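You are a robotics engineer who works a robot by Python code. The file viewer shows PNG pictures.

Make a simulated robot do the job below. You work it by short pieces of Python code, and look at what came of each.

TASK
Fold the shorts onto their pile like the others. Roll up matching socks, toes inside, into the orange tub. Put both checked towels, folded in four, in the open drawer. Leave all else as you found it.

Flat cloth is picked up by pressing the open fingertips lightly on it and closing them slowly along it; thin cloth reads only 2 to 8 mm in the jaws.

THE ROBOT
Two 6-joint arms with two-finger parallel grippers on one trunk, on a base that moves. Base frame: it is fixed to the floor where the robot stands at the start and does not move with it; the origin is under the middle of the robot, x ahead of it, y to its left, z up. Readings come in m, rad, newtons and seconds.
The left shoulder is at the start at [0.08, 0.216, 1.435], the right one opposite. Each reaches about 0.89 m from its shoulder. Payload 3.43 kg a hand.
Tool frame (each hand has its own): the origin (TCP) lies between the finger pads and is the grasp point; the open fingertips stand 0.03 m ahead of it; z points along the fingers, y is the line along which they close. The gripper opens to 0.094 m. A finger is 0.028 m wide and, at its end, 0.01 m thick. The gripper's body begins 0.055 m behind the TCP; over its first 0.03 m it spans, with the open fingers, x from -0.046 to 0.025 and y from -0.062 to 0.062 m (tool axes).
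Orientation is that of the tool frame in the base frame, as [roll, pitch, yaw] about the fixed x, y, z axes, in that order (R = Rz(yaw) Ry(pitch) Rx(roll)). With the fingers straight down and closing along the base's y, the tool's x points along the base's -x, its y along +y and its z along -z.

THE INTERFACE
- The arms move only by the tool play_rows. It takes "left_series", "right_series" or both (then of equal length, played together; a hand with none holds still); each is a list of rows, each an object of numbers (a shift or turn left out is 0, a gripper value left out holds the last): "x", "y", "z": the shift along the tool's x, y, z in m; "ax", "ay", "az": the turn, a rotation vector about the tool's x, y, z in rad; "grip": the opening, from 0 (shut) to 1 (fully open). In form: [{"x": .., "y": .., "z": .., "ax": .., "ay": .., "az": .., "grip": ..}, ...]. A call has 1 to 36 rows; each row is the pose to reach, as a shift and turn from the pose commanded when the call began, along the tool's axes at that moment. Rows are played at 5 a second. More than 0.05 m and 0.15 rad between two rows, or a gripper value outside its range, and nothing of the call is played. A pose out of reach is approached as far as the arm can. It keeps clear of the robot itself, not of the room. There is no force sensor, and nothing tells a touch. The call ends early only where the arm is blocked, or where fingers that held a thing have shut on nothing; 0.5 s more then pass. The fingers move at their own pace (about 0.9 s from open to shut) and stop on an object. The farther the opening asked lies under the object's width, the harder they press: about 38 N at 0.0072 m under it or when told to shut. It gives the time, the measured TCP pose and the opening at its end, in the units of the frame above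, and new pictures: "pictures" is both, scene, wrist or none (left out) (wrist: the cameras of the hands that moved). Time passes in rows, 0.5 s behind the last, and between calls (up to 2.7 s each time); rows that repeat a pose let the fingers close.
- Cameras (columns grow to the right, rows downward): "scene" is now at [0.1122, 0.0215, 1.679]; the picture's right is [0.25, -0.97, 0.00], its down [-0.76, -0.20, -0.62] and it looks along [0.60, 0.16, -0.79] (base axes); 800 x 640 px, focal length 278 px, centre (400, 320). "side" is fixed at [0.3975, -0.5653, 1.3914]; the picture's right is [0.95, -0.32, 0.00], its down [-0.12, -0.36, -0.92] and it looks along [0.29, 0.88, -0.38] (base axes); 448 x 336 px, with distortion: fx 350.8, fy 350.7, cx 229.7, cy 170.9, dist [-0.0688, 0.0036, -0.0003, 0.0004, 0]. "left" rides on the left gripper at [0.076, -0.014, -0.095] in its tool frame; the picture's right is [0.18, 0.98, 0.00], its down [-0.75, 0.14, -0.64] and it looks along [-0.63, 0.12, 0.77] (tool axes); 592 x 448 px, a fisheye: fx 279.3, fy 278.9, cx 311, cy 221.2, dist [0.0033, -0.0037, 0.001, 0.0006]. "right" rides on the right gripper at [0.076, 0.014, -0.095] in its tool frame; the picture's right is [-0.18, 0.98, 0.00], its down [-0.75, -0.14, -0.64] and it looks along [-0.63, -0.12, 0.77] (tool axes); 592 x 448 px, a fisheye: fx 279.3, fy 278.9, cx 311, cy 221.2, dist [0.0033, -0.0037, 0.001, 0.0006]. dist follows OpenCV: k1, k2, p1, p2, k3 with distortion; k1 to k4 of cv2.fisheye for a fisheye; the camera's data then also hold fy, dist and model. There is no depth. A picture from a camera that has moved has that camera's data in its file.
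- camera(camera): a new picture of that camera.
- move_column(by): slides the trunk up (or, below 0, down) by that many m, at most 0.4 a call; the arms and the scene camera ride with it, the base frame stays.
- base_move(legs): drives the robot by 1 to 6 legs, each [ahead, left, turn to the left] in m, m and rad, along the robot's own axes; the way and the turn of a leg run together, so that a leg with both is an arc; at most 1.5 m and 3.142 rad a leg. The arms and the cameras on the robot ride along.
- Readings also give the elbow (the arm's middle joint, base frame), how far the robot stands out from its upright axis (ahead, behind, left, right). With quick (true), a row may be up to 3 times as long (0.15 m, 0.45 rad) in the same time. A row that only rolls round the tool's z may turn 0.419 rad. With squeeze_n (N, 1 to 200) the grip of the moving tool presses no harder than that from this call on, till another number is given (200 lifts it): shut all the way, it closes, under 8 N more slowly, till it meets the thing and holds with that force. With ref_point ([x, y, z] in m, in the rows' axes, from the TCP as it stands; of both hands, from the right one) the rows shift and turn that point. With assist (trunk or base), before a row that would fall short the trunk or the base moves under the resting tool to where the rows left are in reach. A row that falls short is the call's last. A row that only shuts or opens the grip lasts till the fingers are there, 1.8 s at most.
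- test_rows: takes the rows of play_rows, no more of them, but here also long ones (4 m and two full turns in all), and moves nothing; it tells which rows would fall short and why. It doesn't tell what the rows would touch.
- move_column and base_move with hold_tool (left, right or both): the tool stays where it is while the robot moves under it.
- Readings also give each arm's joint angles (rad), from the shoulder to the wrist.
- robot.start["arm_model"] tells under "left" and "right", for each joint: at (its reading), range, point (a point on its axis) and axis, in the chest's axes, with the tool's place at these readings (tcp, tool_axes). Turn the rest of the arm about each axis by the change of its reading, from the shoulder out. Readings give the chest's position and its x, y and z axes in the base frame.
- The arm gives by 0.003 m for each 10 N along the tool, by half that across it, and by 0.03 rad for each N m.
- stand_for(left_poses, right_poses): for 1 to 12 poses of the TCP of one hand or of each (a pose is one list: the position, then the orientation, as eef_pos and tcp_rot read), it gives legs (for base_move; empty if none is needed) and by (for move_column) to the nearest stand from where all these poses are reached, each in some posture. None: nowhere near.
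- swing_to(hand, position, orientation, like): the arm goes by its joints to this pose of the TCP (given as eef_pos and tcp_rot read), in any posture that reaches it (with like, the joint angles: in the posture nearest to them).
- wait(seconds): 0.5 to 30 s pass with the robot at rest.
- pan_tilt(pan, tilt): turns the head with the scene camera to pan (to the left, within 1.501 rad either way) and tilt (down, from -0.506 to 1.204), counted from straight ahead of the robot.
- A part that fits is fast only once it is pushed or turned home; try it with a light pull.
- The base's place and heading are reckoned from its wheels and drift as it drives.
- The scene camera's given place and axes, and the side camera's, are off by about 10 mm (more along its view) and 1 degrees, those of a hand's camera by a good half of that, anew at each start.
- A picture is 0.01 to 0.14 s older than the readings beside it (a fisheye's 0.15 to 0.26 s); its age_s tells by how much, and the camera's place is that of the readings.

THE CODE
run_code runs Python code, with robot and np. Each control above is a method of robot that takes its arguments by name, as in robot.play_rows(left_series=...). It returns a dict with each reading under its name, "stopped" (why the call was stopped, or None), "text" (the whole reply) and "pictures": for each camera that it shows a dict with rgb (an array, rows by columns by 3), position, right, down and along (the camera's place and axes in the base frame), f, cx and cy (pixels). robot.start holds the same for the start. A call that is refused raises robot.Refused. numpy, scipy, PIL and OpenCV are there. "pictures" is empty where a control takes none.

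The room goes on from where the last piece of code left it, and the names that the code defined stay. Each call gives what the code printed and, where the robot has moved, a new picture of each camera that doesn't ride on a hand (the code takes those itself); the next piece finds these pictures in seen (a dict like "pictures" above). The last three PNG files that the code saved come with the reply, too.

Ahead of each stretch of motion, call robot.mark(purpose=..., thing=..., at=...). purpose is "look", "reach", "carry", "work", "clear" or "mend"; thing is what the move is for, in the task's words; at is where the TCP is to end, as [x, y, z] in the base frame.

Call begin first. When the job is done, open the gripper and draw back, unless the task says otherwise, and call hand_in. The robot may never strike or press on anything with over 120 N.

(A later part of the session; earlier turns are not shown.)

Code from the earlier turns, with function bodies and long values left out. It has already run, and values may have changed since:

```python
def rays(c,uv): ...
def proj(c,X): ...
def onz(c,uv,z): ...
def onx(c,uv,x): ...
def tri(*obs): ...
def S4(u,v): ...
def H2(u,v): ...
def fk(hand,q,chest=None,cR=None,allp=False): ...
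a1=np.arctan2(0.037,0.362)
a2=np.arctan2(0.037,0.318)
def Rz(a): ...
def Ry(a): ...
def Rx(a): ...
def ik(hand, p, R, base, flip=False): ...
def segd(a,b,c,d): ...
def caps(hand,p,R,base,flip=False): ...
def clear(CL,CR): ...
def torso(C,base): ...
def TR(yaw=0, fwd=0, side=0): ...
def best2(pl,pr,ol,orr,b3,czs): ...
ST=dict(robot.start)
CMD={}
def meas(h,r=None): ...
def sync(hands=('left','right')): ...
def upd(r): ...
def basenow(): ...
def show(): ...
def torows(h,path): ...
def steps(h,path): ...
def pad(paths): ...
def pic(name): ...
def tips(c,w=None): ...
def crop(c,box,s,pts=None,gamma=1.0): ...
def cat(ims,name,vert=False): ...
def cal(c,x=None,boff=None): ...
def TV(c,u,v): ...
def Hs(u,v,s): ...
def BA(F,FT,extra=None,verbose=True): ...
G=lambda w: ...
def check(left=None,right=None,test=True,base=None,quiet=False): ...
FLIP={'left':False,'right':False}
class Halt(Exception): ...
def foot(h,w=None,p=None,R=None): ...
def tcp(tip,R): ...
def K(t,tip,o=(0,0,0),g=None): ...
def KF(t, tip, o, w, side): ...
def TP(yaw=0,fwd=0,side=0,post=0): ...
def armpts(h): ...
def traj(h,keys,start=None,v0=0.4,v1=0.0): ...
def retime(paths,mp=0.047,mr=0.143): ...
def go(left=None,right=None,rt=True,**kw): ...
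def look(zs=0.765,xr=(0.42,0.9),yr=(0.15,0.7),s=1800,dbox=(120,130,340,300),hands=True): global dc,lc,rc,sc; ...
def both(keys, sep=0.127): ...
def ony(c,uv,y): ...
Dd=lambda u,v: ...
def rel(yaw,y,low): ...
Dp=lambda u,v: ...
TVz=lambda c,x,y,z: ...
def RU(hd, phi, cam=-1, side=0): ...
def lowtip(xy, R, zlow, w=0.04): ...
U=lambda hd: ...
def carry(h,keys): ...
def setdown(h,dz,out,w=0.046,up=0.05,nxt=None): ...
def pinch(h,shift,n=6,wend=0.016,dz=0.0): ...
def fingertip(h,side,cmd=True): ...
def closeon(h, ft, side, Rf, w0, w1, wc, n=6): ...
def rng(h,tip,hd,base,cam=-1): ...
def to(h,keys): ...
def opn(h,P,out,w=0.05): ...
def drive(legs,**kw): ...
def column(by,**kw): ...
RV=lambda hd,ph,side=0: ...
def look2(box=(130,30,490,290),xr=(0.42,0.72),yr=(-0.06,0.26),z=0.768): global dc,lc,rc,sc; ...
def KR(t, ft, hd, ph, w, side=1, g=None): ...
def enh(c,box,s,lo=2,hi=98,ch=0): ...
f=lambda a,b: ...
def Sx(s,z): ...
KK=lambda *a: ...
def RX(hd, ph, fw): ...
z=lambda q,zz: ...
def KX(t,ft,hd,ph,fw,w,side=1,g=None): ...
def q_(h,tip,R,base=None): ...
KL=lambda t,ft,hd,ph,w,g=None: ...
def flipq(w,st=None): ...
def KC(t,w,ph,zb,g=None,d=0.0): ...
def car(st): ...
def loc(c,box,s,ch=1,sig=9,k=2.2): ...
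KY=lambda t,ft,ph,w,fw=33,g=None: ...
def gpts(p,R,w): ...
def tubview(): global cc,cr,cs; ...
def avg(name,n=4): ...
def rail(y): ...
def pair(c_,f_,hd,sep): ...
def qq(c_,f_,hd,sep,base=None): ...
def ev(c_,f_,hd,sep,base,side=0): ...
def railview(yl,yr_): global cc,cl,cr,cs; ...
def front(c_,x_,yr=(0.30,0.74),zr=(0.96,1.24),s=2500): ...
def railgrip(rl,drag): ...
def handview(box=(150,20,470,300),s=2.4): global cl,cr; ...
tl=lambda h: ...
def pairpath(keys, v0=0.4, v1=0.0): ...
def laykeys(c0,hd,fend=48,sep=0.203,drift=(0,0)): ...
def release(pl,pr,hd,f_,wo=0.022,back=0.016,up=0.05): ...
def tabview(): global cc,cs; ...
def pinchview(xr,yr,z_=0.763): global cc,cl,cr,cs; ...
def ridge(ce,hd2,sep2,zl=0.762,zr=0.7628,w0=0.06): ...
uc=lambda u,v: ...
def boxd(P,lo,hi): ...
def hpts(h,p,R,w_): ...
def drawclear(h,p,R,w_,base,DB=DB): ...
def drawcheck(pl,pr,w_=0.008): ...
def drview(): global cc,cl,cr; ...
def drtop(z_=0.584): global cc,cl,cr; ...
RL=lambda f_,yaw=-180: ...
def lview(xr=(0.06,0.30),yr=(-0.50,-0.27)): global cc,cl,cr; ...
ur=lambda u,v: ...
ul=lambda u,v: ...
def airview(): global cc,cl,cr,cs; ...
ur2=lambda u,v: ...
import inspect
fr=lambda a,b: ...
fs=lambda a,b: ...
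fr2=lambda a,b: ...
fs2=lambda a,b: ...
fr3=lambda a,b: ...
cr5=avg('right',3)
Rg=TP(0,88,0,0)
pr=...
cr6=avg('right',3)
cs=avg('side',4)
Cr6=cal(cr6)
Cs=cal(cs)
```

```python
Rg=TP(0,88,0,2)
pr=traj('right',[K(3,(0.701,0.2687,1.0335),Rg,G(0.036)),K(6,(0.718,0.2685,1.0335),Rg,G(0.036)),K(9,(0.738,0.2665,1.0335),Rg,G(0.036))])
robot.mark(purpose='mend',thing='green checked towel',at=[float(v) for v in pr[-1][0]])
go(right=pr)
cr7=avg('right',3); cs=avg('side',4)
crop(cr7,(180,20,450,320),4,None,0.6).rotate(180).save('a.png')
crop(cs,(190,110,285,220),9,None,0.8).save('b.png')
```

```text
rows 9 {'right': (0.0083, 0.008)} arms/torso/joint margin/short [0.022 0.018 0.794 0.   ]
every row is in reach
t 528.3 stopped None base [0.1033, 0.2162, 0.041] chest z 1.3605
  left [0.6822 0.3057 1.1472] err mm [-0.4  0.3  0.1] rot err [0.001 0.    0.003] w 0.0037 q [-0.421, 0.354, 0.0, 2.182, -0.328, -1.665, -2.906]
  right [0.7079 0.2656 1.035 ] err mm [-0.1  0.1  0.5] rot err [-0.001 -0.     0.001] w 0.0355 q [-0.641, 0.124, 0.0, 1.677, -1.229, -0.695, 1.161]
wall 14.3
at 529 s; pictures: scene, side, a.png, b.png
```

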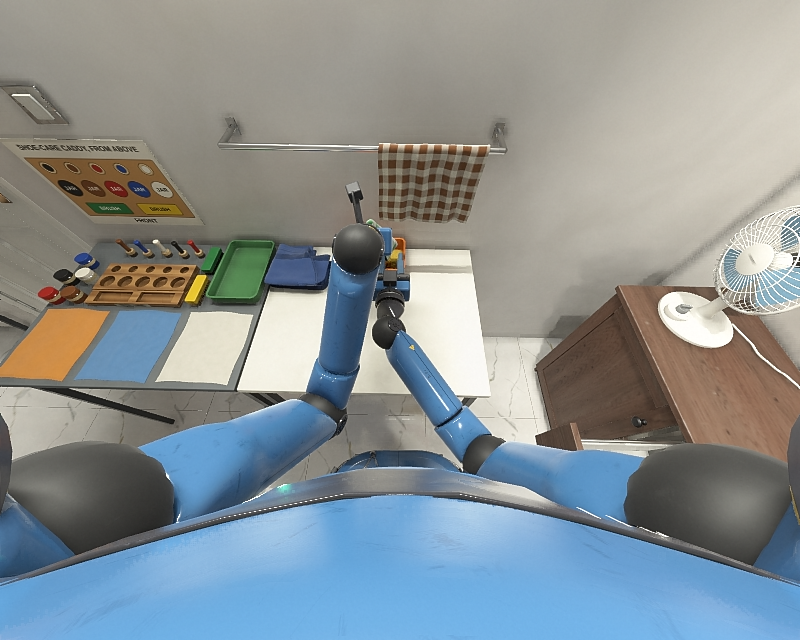

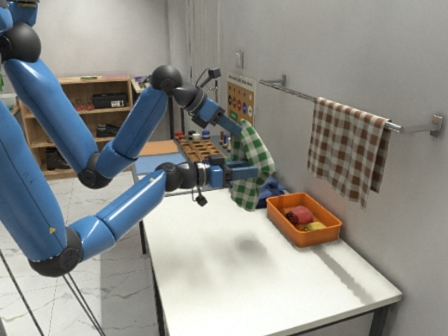

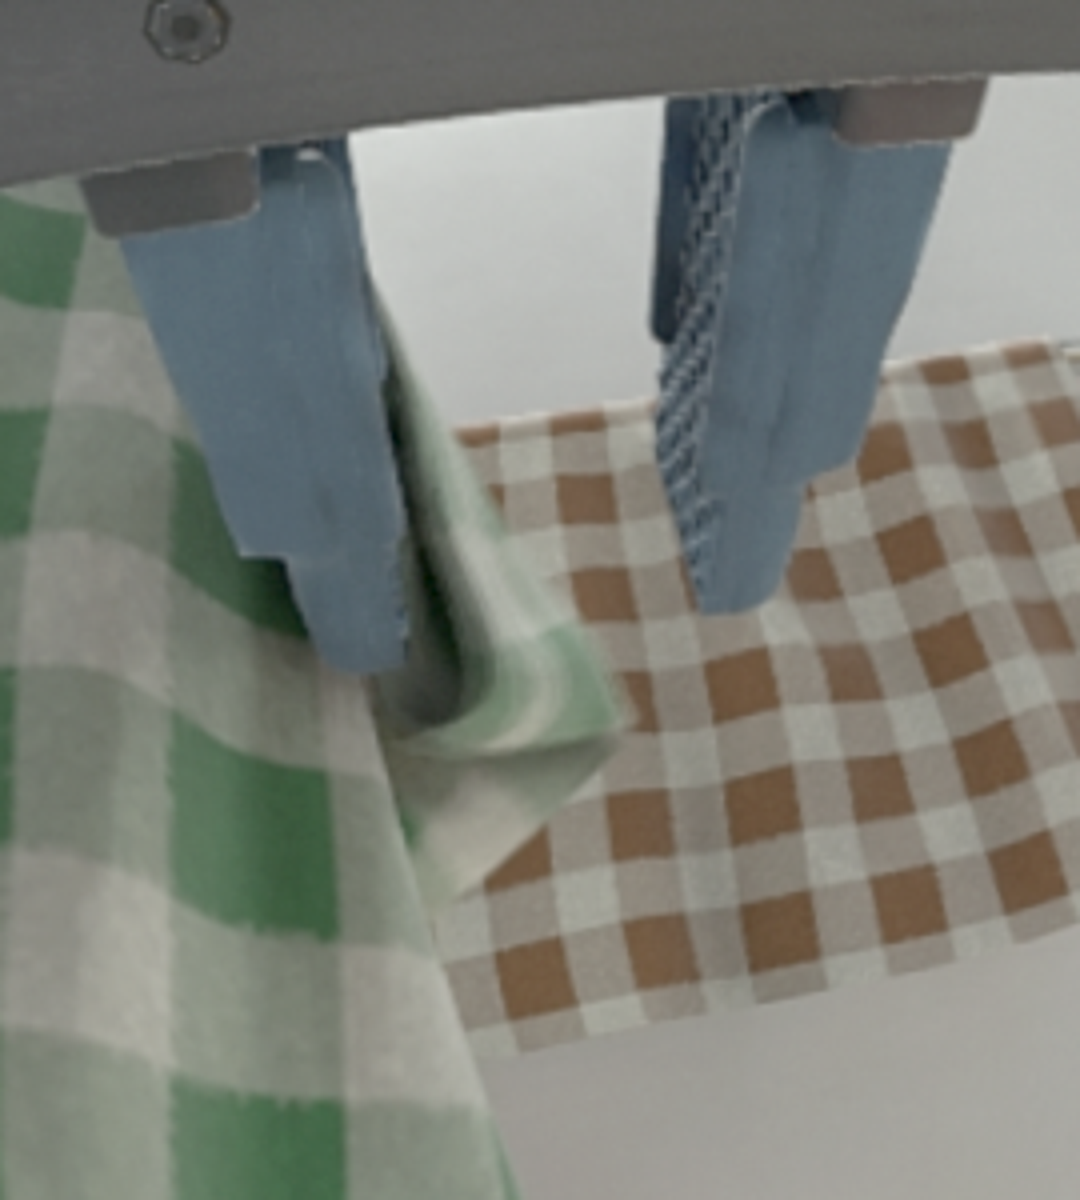

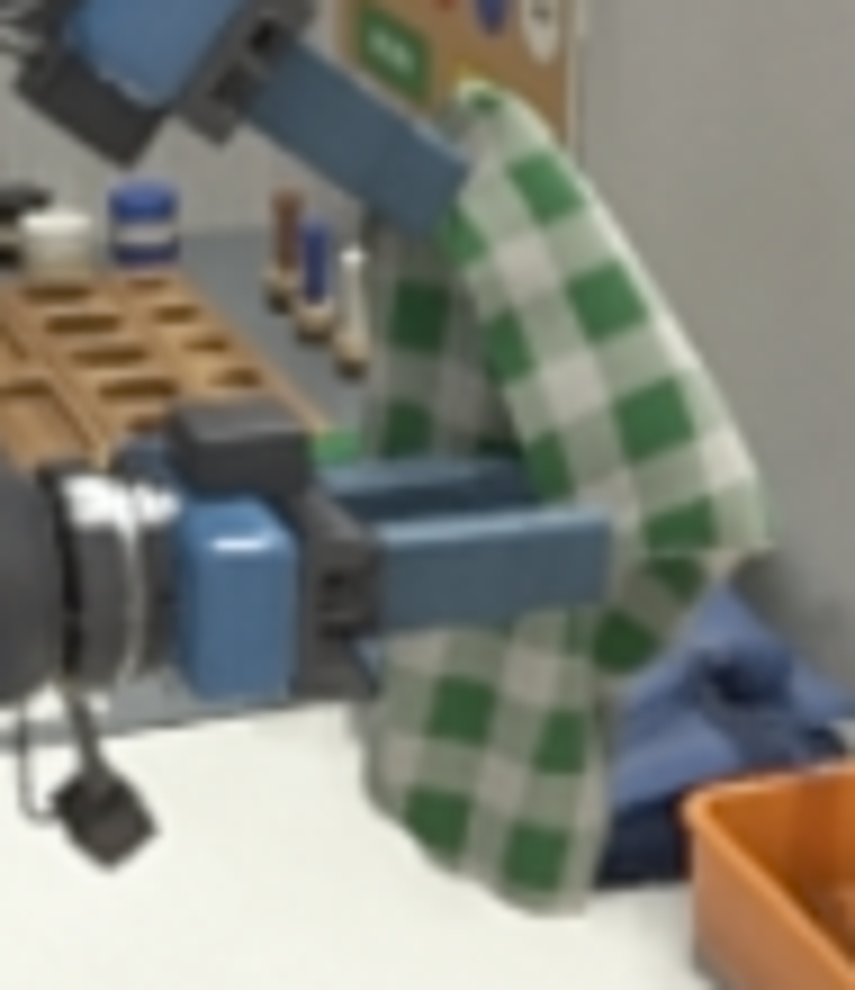

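```python
pr=traj('right',[K(3,(0.739,0.257,1.034),TP(0,88,0,7),G(0.036)),K(7,(0.741,0.244,1.035),TP(0,88,0,12),G(0.036))])
robot.mark(purpose='mend',thing='green checked towel',at=[float(v) for v in pr[-1][0]])
go(right=pr)
cr8=avg('right',3); cs=avg('side',4)
crop(cr8,(180,20,450,320),4,None,0.6).rotate(180).save('a.png')
crop(cs,(190,110,285,220),9,None,0.8).save('b.png')
```

```text
rows 7 {'right': (0.0052, 0.034)} arms/torso/joint margin/short [0.053 0.027 0.792 0.   ]
every row is in reach
t 530.5 stopped None base [0.1033, 0.2162, 0.041] chest z 1.3605
  left [0.6822 0.3056 1.1472] err mm [-0.4  0.2  0.1] rot err [0.001 0.    0.003] w 0.0037 q [-0.421, 0.354, 0.0, 2.182, -0.328, -1.665, -2.906]
  right [0.7109 0.2379 1.0362] err mm [-0.8  0.1  0.2] rot err [-0.001  0.004 -0.003] w 0.0355 q [-0.499, 0.044, 0.0, 1.78, -0.88, -0.445, 0.841]
wall 9.4
at 531 s; pictures: scene, side, a.png, b.png
```

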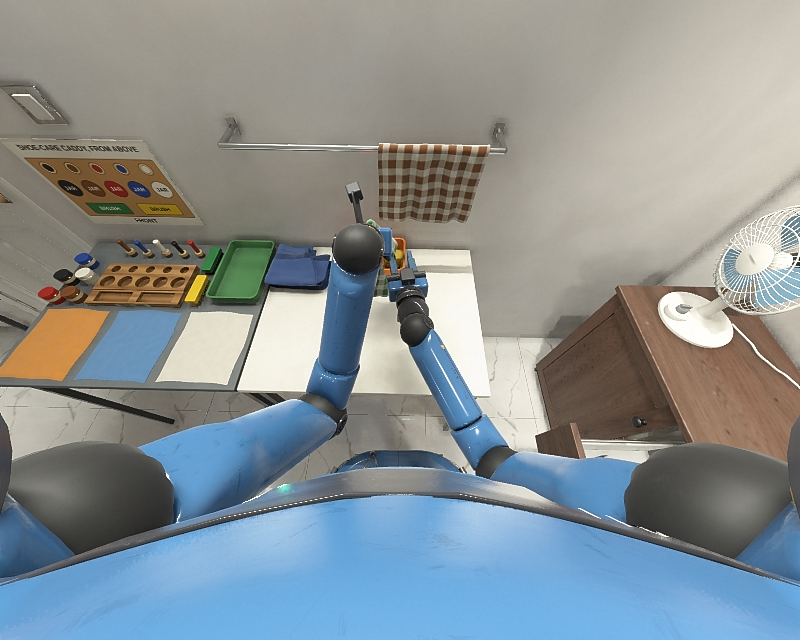

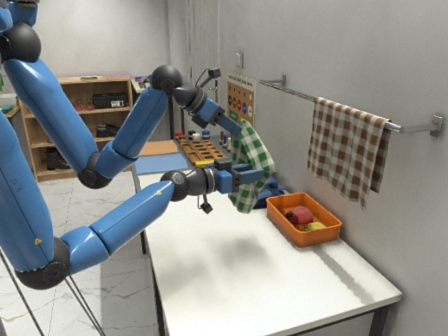

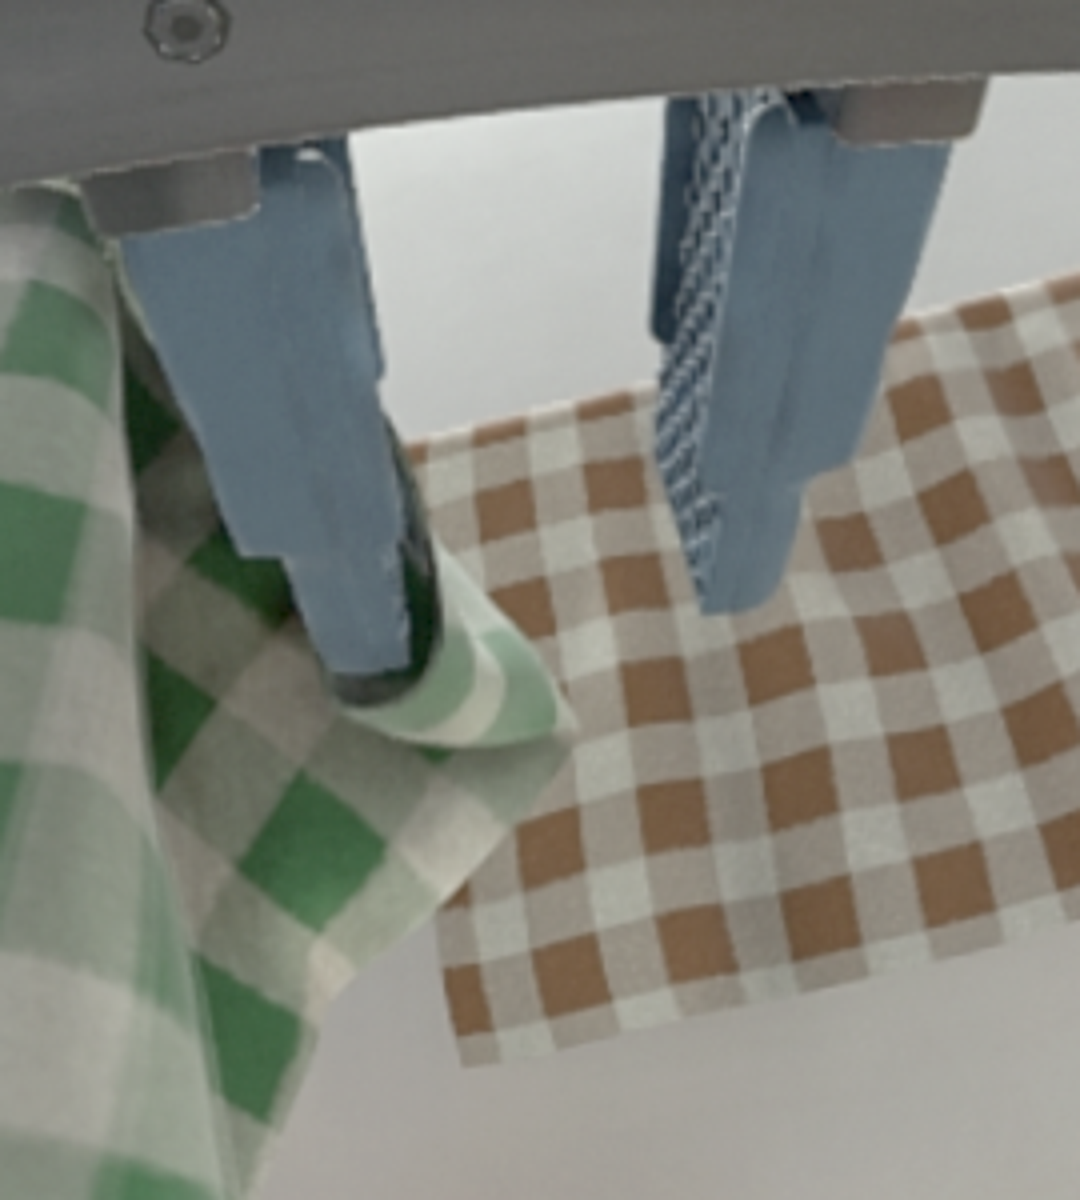

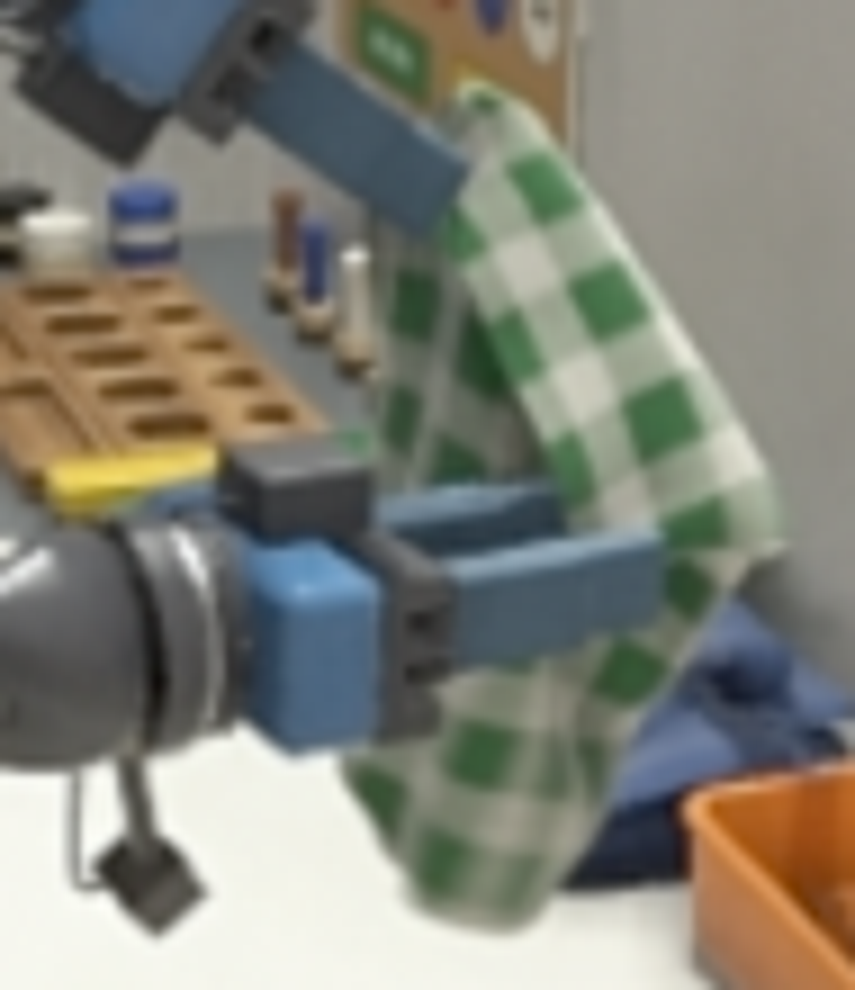

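```python
Cr8=cal(cr8); cs=avg('side',8); Cs=cal(cs)
p,R=meas('right')
pts=[p+R@np.array([x_,y_,z_]) for x_ in(0.014,-0.014) for y_ in (0.0178,-0.0278) for z_ in (0.03,)]
print(np.round(pts,4))
crop(cs,(230,140,280,190),20,proj(Cs,pts),0.8).save('b.png')
crop(cr8,(290,110,400,230),9,None,0.45).rotate(180).save('a.png')
cc=avg('scene',4); crop(cc,(365,215,425,315),10,None,0.8).save('c.png')
```

```text
[[0.7361 0.2613 1.021 ]
 [0.7454 0.2167 1.0211]
 [0.7371 0.2616 1.049 ]
 [0.7465 0.2169 1.049 ]]
at 532 s; pictures: b.png, a.png, c.png
```

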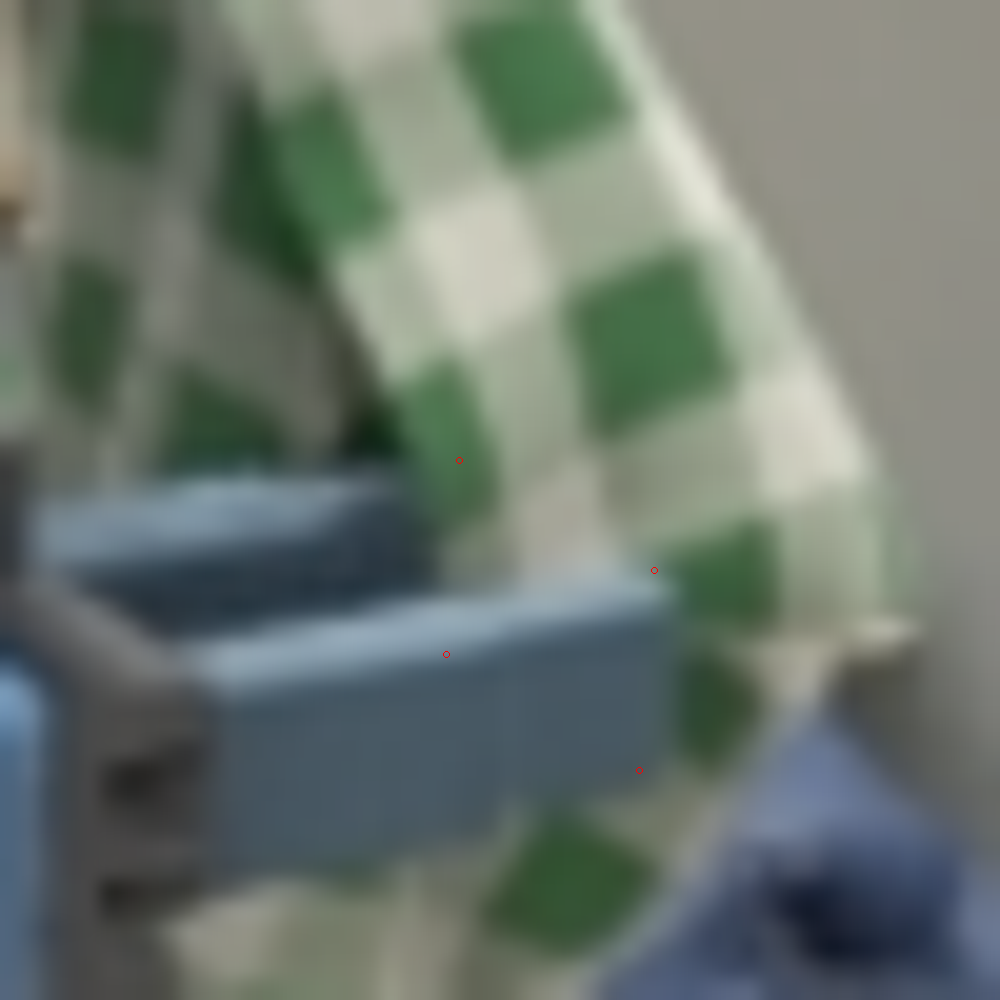

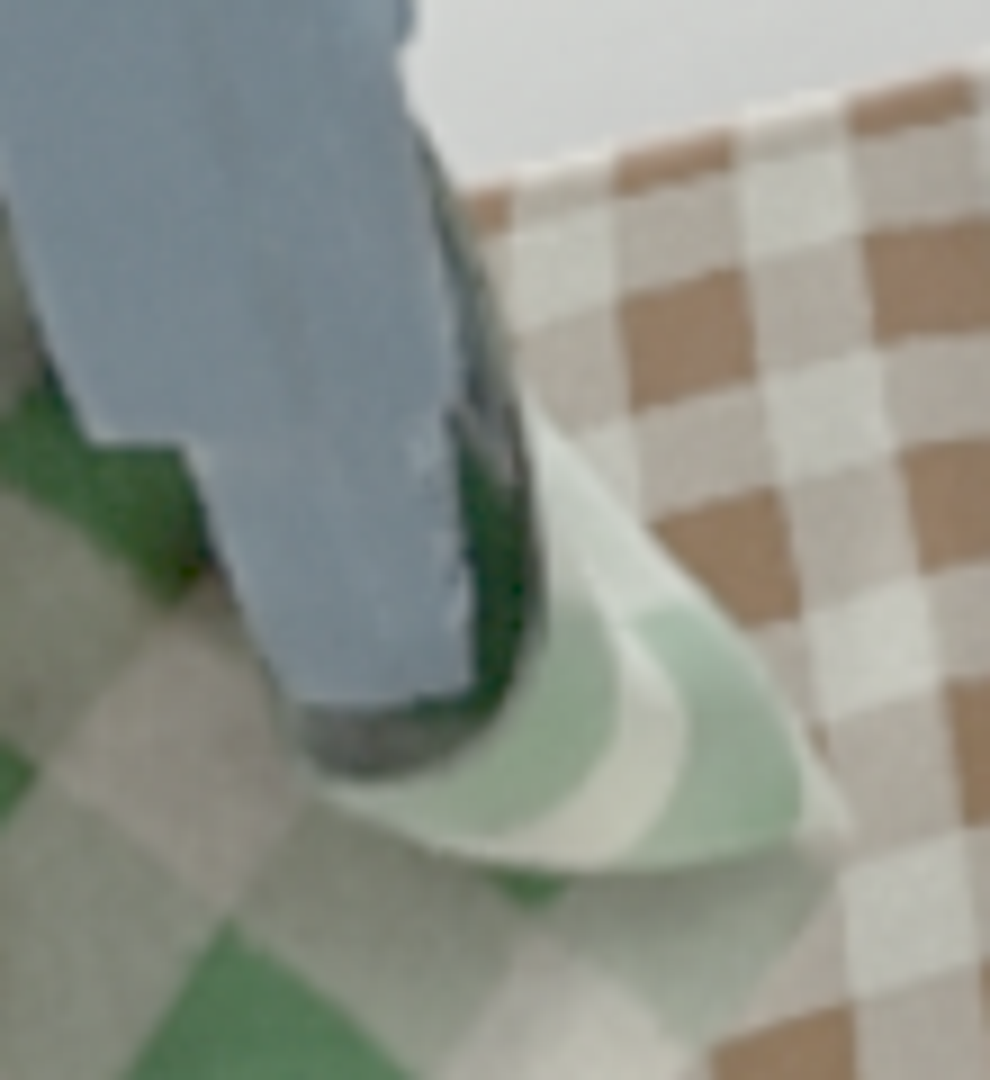

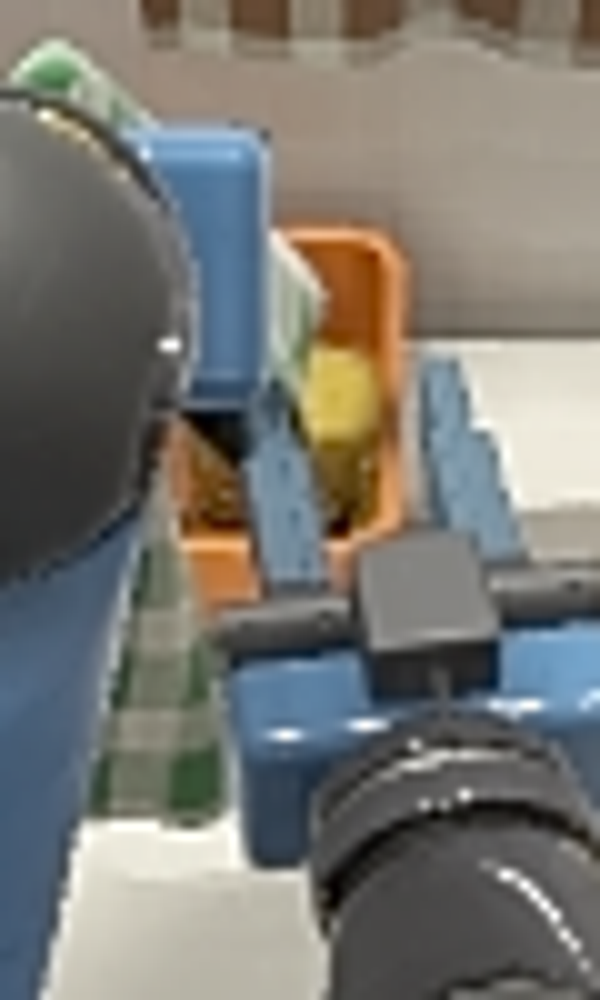

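```python
def ctr(pf,R,w): return np.array(pf)-R[:,1]*w/2
Ra=TP(8,91,0,5); Rb=TP(15,94,0,0)
print(Rb.round(2))
pr=traj('right',[K(3,ctr((0.741,0.267,1.037),Ra,0.036),Ra,G(0.036)),K(7,ctr((0.757,0.270,1.043),Rb,0.03),Rb,G(0.03))])
robot.mark(purpose='mend',thing='green checked towel',at=[float(v) for v in pr[-1][0]])
go(right=pr)
cr9=avg('right',3); cs=avg('side',6); Cs=cal(cs)
p,R=meas('right'); w=ST['right_gripper_width']/2
pts=[p+R@np.array([x_,y_,0.03]) for x_ in(0.014,-0.014) for y_ in (w,-w-0.01)]
crop(cr9,(180,20,450,320),4,None,0.6).rotate(180).save('a.png')
crop(cs,(225,130,285,190),16,proj(Cs,pts),0.8).save('b.png')
```

```text
[[ 0.07  0.02  1.  ]
 [-0.26  0.97  0.  ]
 [-0.96 -0.26  0.07]]
rows 7 {'right': (0.006, 0.075)} arms/torso/joint margin/short [0.06  0.029 0.809 0.   ]
every row is in reach
t 534.2 stopped None base [0.1033, 0.2162, 0.041] chest z 1.3605
  left [0.6822 0.3057 1.1472] err mm [-0.4  0.3  0.1] rot err [0.001 0.    0.003] w 0.0037 q [-0.421, 0.354, 0.0, 2.182, -0.328, -1.665, -2.906]
  right [0.7261 0.2566 1.0452] err mm [-0.7  1.1  0.4] rot err [-0.003 -0.    -0.001] w 0.0315 q [-0.611, 0.161, 0.0, 1.597, -1.445, -0.66, 1.093]
wall 8.1
at 534 s; pictures: scene, side, a.png, b.png
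```

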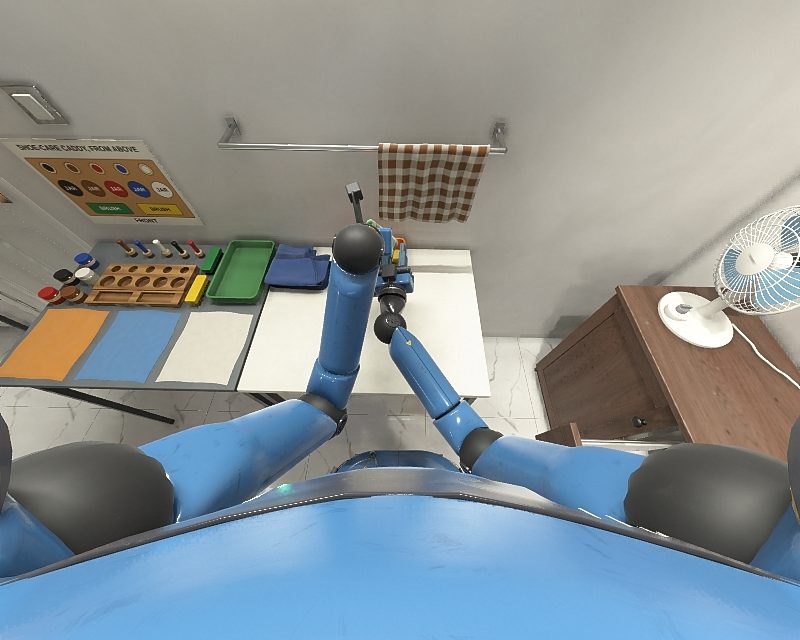

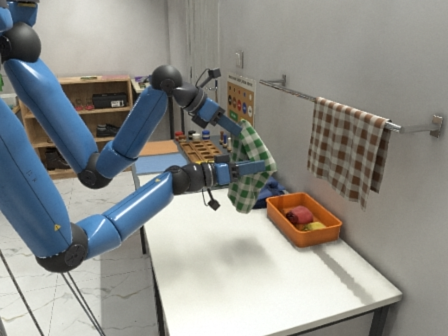

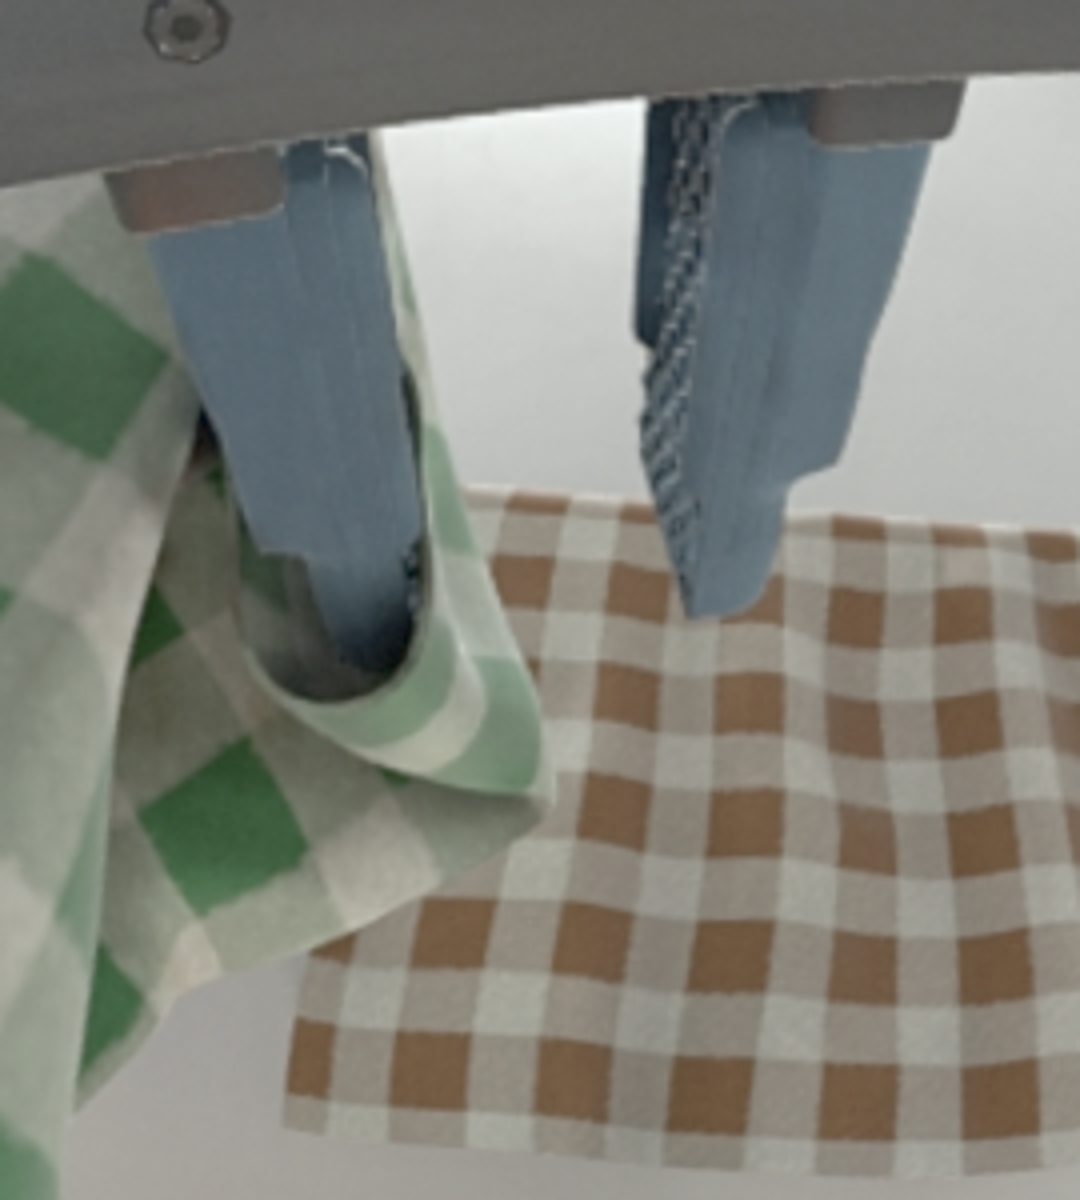

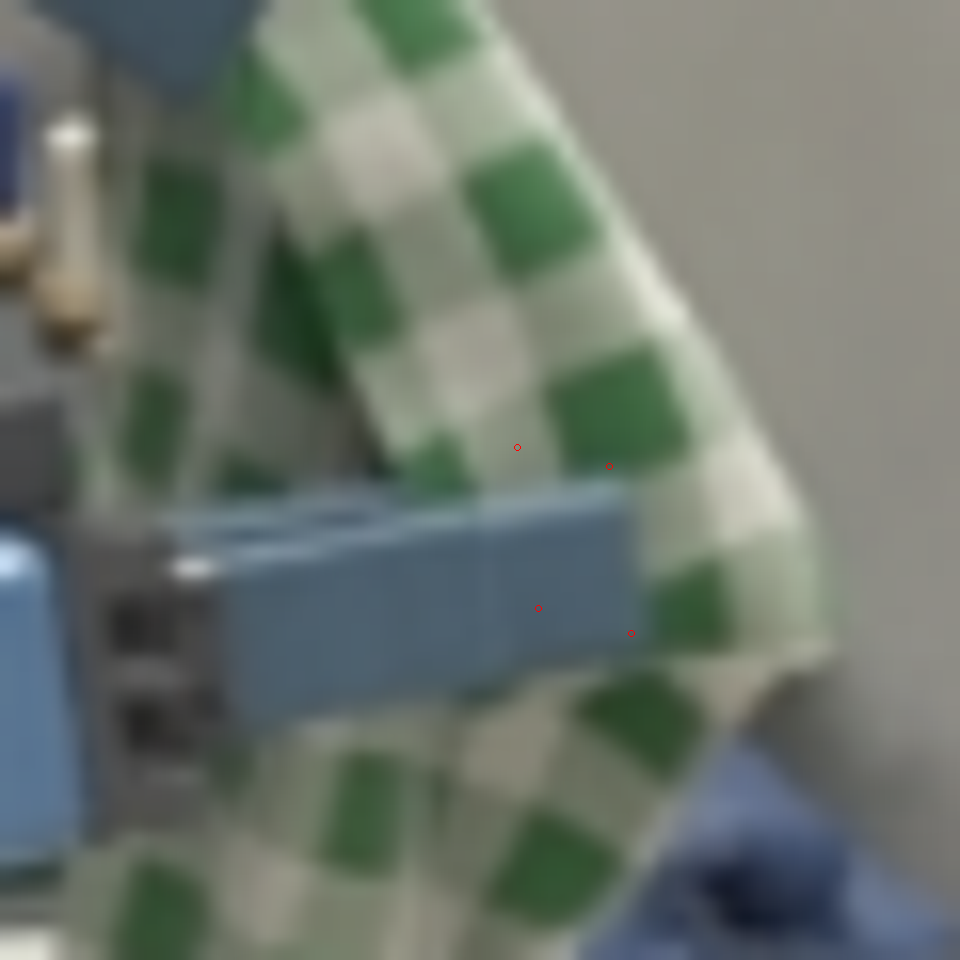

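```python
Rb=CMD['right'][1]; pf=tl('right')+Rb[:,1]*0.015
pr=traj('right',[K(2,ctr(pf+[0.002,0,0],Rb,0.016),Rb,G(0.014))],v0=0.8)
pr+=[(pr[-1][0]+Rb[:,1]*0.005,Rb,0.0)]
RLf=CMD['left'][1]; l0=tl('left')
pl=[(CMD['left'][0],RLf,0.0)]*len(pr)
def arc(l,ang,r,dx): return np.array(l)+[dx,-r*np.sin(np.radians(ang)),-r*np.cos(np.radians(ang))]
for hl,hr in [(-8,22),(-14,22),(-14,28),(0,28)]:
    L1=np.array([0.725,0.30,1.122]); L2=np.array([0.75,0.288,1.108]); L3=np.array([0.77,0.275,1.09])
    kl=[K(5,L1,TP(-180,52,0,hl*0.3),0.0),K(10,L2,TP(-178,52,0,hl*0.7),0.0),K(16,L3,TP(-175,52,0,hl),0.0)]
    kr=[K(5,arc(L1,42,0.088,0.028),TP(38,86,0,hr*0.5),0.0),K(10,arc(L2,68,0.092,0.014),TP(64,72,0,hr*0.9),0.0),K(16,arc(L3,90,0.098,0.006),TP(90,56,0,hr),0.0)]
    PL=pl+traj('left',kl,start=pl[-1],v0=0); PR=pr+traj('right',kr,start=pr[-1],v0=0)
    print(hl,hr); check(PL,PR,test=False)
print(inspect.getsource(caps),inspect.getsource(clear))
```

```text
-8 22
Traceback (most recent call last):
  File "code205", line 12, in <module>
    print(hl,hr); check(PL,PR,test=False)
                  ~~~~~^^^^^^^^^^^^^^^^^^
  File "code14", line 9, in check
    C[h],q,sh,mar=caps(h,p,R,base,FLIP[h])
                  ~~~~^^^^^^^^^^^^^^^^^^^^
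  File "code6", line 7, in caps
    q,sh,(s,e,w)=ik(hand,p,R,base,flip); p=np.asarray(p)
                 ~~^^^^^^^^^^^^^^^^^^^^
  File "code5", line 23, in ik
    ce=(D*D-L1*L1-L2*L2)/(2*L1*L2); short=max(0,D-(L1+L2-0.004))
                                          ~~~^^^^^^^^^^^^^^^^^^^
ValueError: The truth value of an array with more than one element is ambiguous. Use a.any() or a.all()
at 534 s; pictures: none, as the robot has not moved
```

```python
L1=np.hypot(0.037,0.362); L2=np.hypot(0.037,0.318)
print(a1,np.arctan2(0.037,0.362),a2,np.arctan2(0.037,0.318))
print(ik('left',*meas('left'),basenow(),FLIP['left'])[0].round(3),ST['left_joint angles'])
def mk(hl,hr,yl=-175):
    A_=np.array([0.725,0.30,1.122]); B_=np.array([0.75,0.288,1.108]); C_=np.array([0.77,0.275,1.09])
    kl=[K(5,A_,TP(-180+(yl+180)*0.3,52,0,hl*0.3),0.0),K(10,B_,TP(-180+(yl+180)*0.7,52,0,hl*0.7),0.0),K(16,C_,TP(yl,52,0,hl),0.0)]
    kr=[K(5,arc(A_,42,0.088,0.028),TP(38,86,0,hr*0.5),0.0),K(10,arc(B_,68,0.092,0.014),TP(64,72,0,hr*0.9),0.0),K(16,arc(C_,90,0.098,0.006),TP(90,56,0,hr),0.0)]
    return pl+traj('left',kl,start=pl[-1],v0=0),pr+traj('right',kr,start=pr[-1],v0=0)
for hl,hr,yl in [(-8,22,-175),(-14,22,-175),(-14,28,-170),(0,28,-175),(-15,20,-150)]:
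    PL,PR=mk(hl,hr,yl); print(hl,hr,yl); check(PL,PR,test=False)
    print(ik('left',*PL[-1][:2],basenow(),FLIP['left'])[0].round(2),ik('right',*PR[-1][:2],basenow(),FLIP['right'])[0].round(2))
```

```text
0.10185623445414344 0.10185623445414344 0.11583137299884409 0.11583137299884409
[-0.418  0.351  0.     2.182 -0.329 -1.664 -2.906] [-0.421, 0.354, 0.0, 2.182, -0.328, -1.665, -2.906]
-8 22 -175
rows 19 {'left': (0.0066, 0.018), 'right': (0.0113, 0.124)} arms/torso/joint margin/short [0.025 0.033 0.063 0.   ]
[-0.36  0.41  0.    1.93 -0.14 -1.43 -2.93] [-0.2   0.34  0.    1.98  0.12 -1.35 -1.68]
-14 22 -175
rows 19 {'left': (0.0066, 0.026), 'right': (0.0113, 0.124)} arms/torso/joint margin/short [ 0.033  0.033 -0.032  0.   ]
[-0.31  0.4   0.    1.93 -0.02 -1.43 -3.03] [-0.2   0.34  0.    1.98  0.12 -1.35 -1.68]
-14 28 -170
rows 19 {'left': (0.0066, 0.024), 'right': (0.0115, 0.13)} arms/torso/joint margin/short [0.042 0.033 0.055 0.   ]
[-0.31  0.4   0.    1.93 -0.02 -1.43 -2.95] [-0.15  0.35  0.    1.96  0.25 -1.36 -1.79]
0 28 -175
rows 19 {'left': (0.0067, 0.009), 'right': (0.0115, 0.13)} arms/torso/joint margin/short [0.021 0.033 0.095 0.   ]
[-0.41  0.42  0.    1.9  -0.29 -1.45 -2.78] [-0.15  0.35  0.    1.96  0.25 -1.36 -1.79]
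-15 20 -150
rows 19 {'left': (0.0066, 0.037), 'right': (0.0112, 0.122)} arms/torso/joint margin/short [0.033 0.033 0.095 0.   ]
[-0.31  0.4   0.    1.93 -0.   -1.43 -2.62] [-0.22  0.34  0.    1.98  0.08 -1.35 -1.64]
at 534 s; pictures: none, as the robot has not moved
```

```python
PL,PR=mk(-8,22,-174)
robot.mark(purpose='mend',thing='green checked towel',at=[float(v) for v in PR[-1][0]])
go(PL,PR,squeeze_n=200)
cr=avg('right',2); cs=avg('side',4); cl=avg('left',2); cc=avg('scene',3)
cat([crop(cl,(0,0,592,448),1.5,None,0.7),crop(cr,(0,0,592,448),1.5,None,0.7)],'a.png')
crop(cs,(200,100,320,250),6,None,0.8).save('b.png')
```

```text
rows 19 {'left': (0.0066, 0.018), 'right': (0.0113, 0.124)} arms/torso/joint margin/short [0.025 0.033 0.069 0.   ]
every row is in reach
t 538.7 stopped None base [0.1033, 0.2162, 0.041] chest z 1.3605
  left [0.746  0.2765 1.109 ] err mm [-0.6 -1.8  0.5] rot err [-0.006 -0.004 -0.007] w 0.0037 q [-0.361, 0.405, 0.0, 1.929, -0.133, -1.428, -2.908]
  right [0.7531 0.1693 1.1064] err mm [ 0.2  1.6 -0.4] rot err [-0.004  0.002  0.004] w 0.006 q [-0.201, 0.344, 0.0, 1.979, 0.119, -1.354, -1.679]
wall 31.4
at 539 s; pictures: scene, side, a.png, b.png
```

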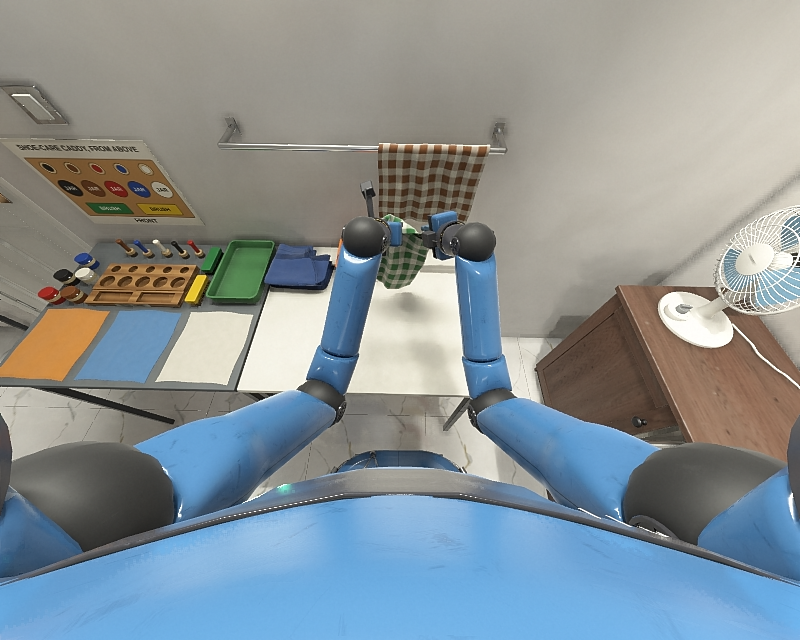

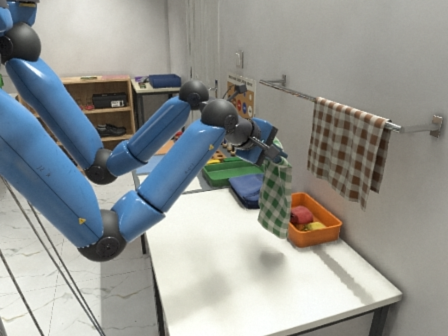

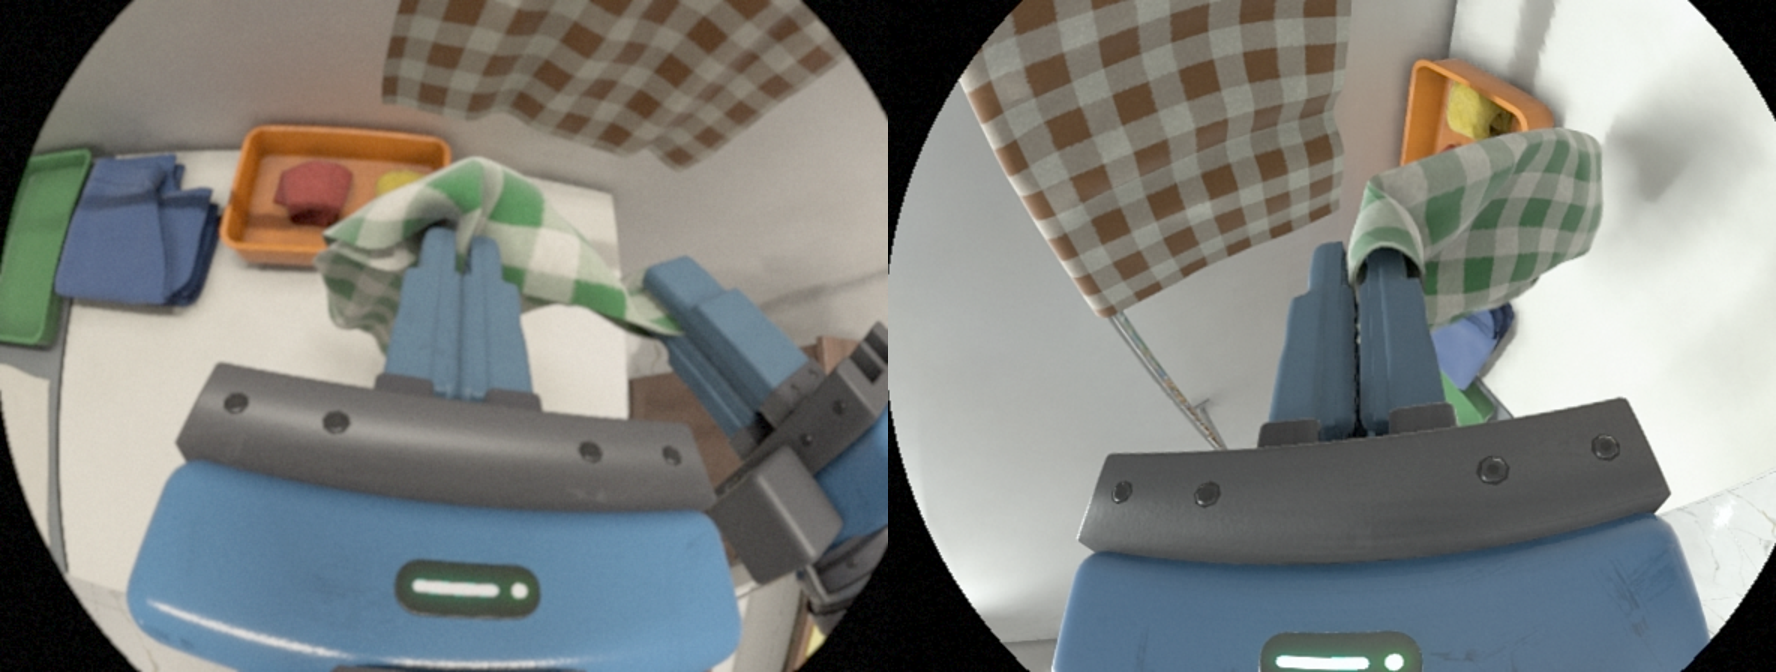

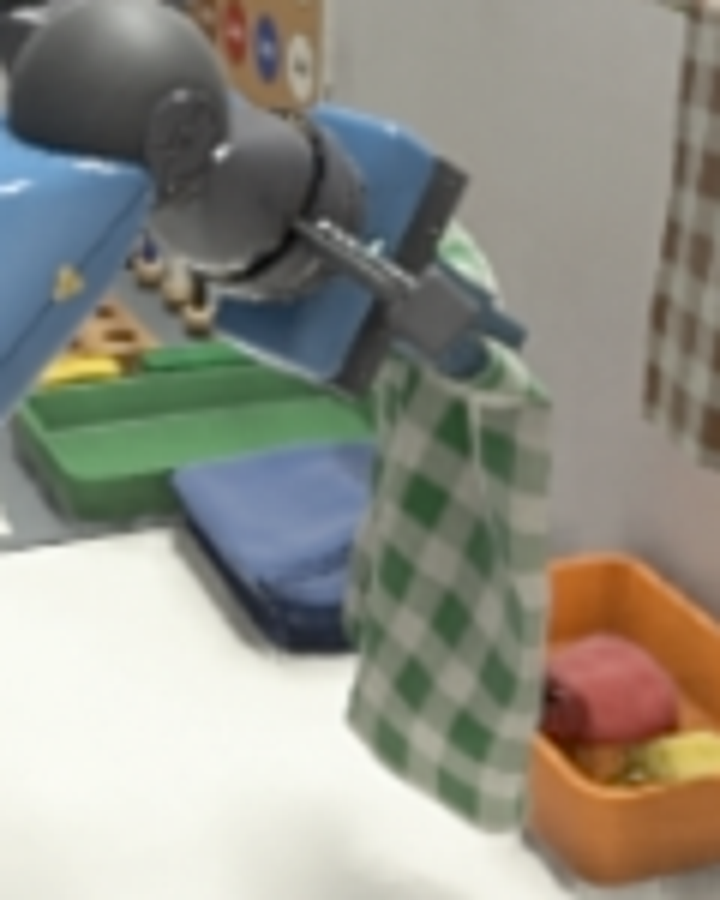

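```python
crop(cc,(350,190,470,310),8,None,0.8).save('a.png')
Cs=cal(cs); Cc=cal(cc); Cr=cal(cr)
f3=lambda a,b:(200+a/6-0.5,100+b/6-0.5); f4=lambda a,b:((a-888)/1.5,b/1.5)
print('bottom right',tri((Cs,f3(510,828)),(Cr,f4(1595,145))))
print('bottom left',tri((Cs,f3(350,715)),(Cr,f4(1590,250))))
```

```text
bottom right (array([0.8213, 0.2193, 0.8208]), [0.0065, 0.0065])
bottom left (array([0.7664, 0.2821, 0.8601]), [0.0024, 0.0024])
at 539 s; pictures: a.png
```

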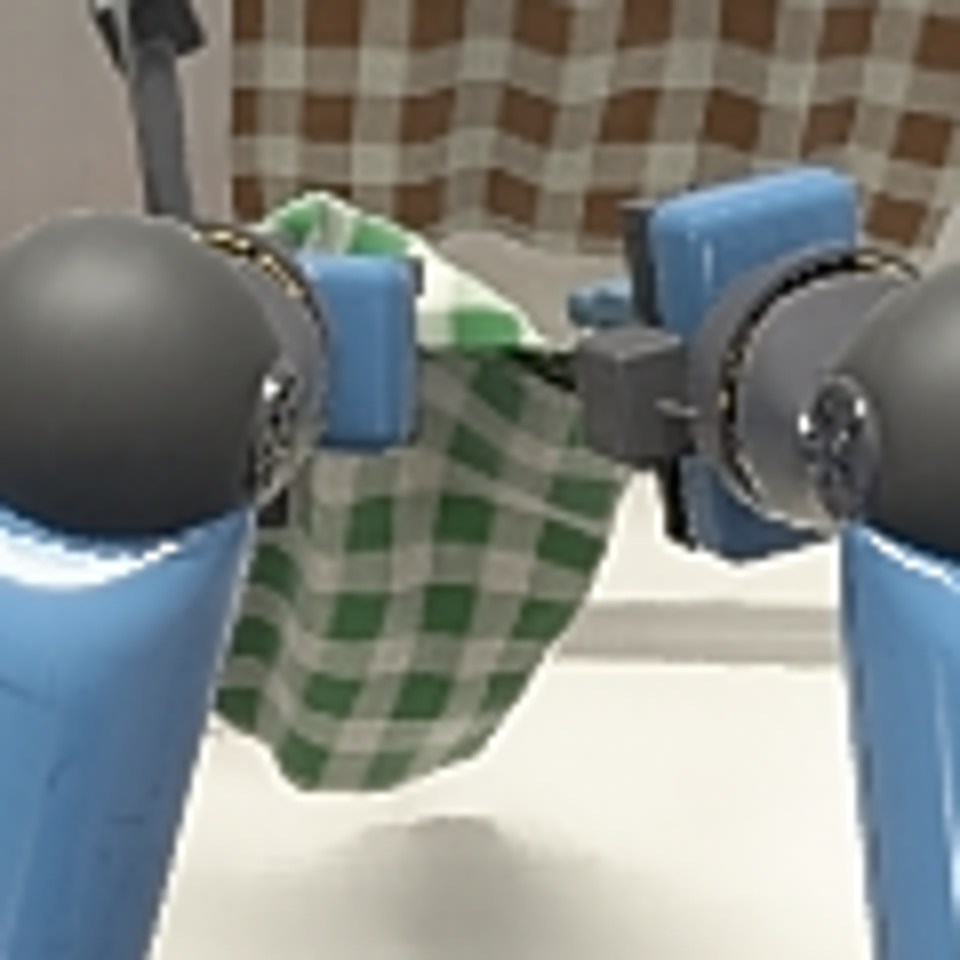

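```python
S=[(4,(0.797,0.272,1.045),52,56),(8,(0.765,0.270,0.985),52,55),(12,(0.70,0.268,0.918),50,52),(16,(0.632,0.266,0.85),48,48),(20,(0.572,0.264,0.797),46,43),(24,(0.532,0.262,0.776),45,40)]
kl=[K(t,np.array(c_),TP(-174,fl,0,-8+t*0.1),0.0) for t,c_,fl,fr_ in S]
kr=[K(t,np.array(c_)+[0.006,-0.093,0.0],TP(90,fr_,0,22),0.0) for t,c_,fl,fr_ in S]
PL,PR=traj('left',kl),traj('right',kr)
check(PL,PR)
print(ik('left',*PL[-1][:2],basenow(),FLIP['left'])[0].round(2),ik('right',*PR[-1][:2],basenow(),FLIP['right'])[0].round(2))
```

```text
rows 24 {'left': (0.0245, 0.012), 'right': (0.0243, 0.024)} arms/torso/joint margin/short [0.01  0.019 0.097 0.   ]
every row is in reach
[-0.73 -0.29  0.    1.78 -0.54 -0.88 -2.23] [-0.44 -0.34  0.    1.86 -0.09 -0.83 -1.43]
at 540 s; pictures: scene, side
```

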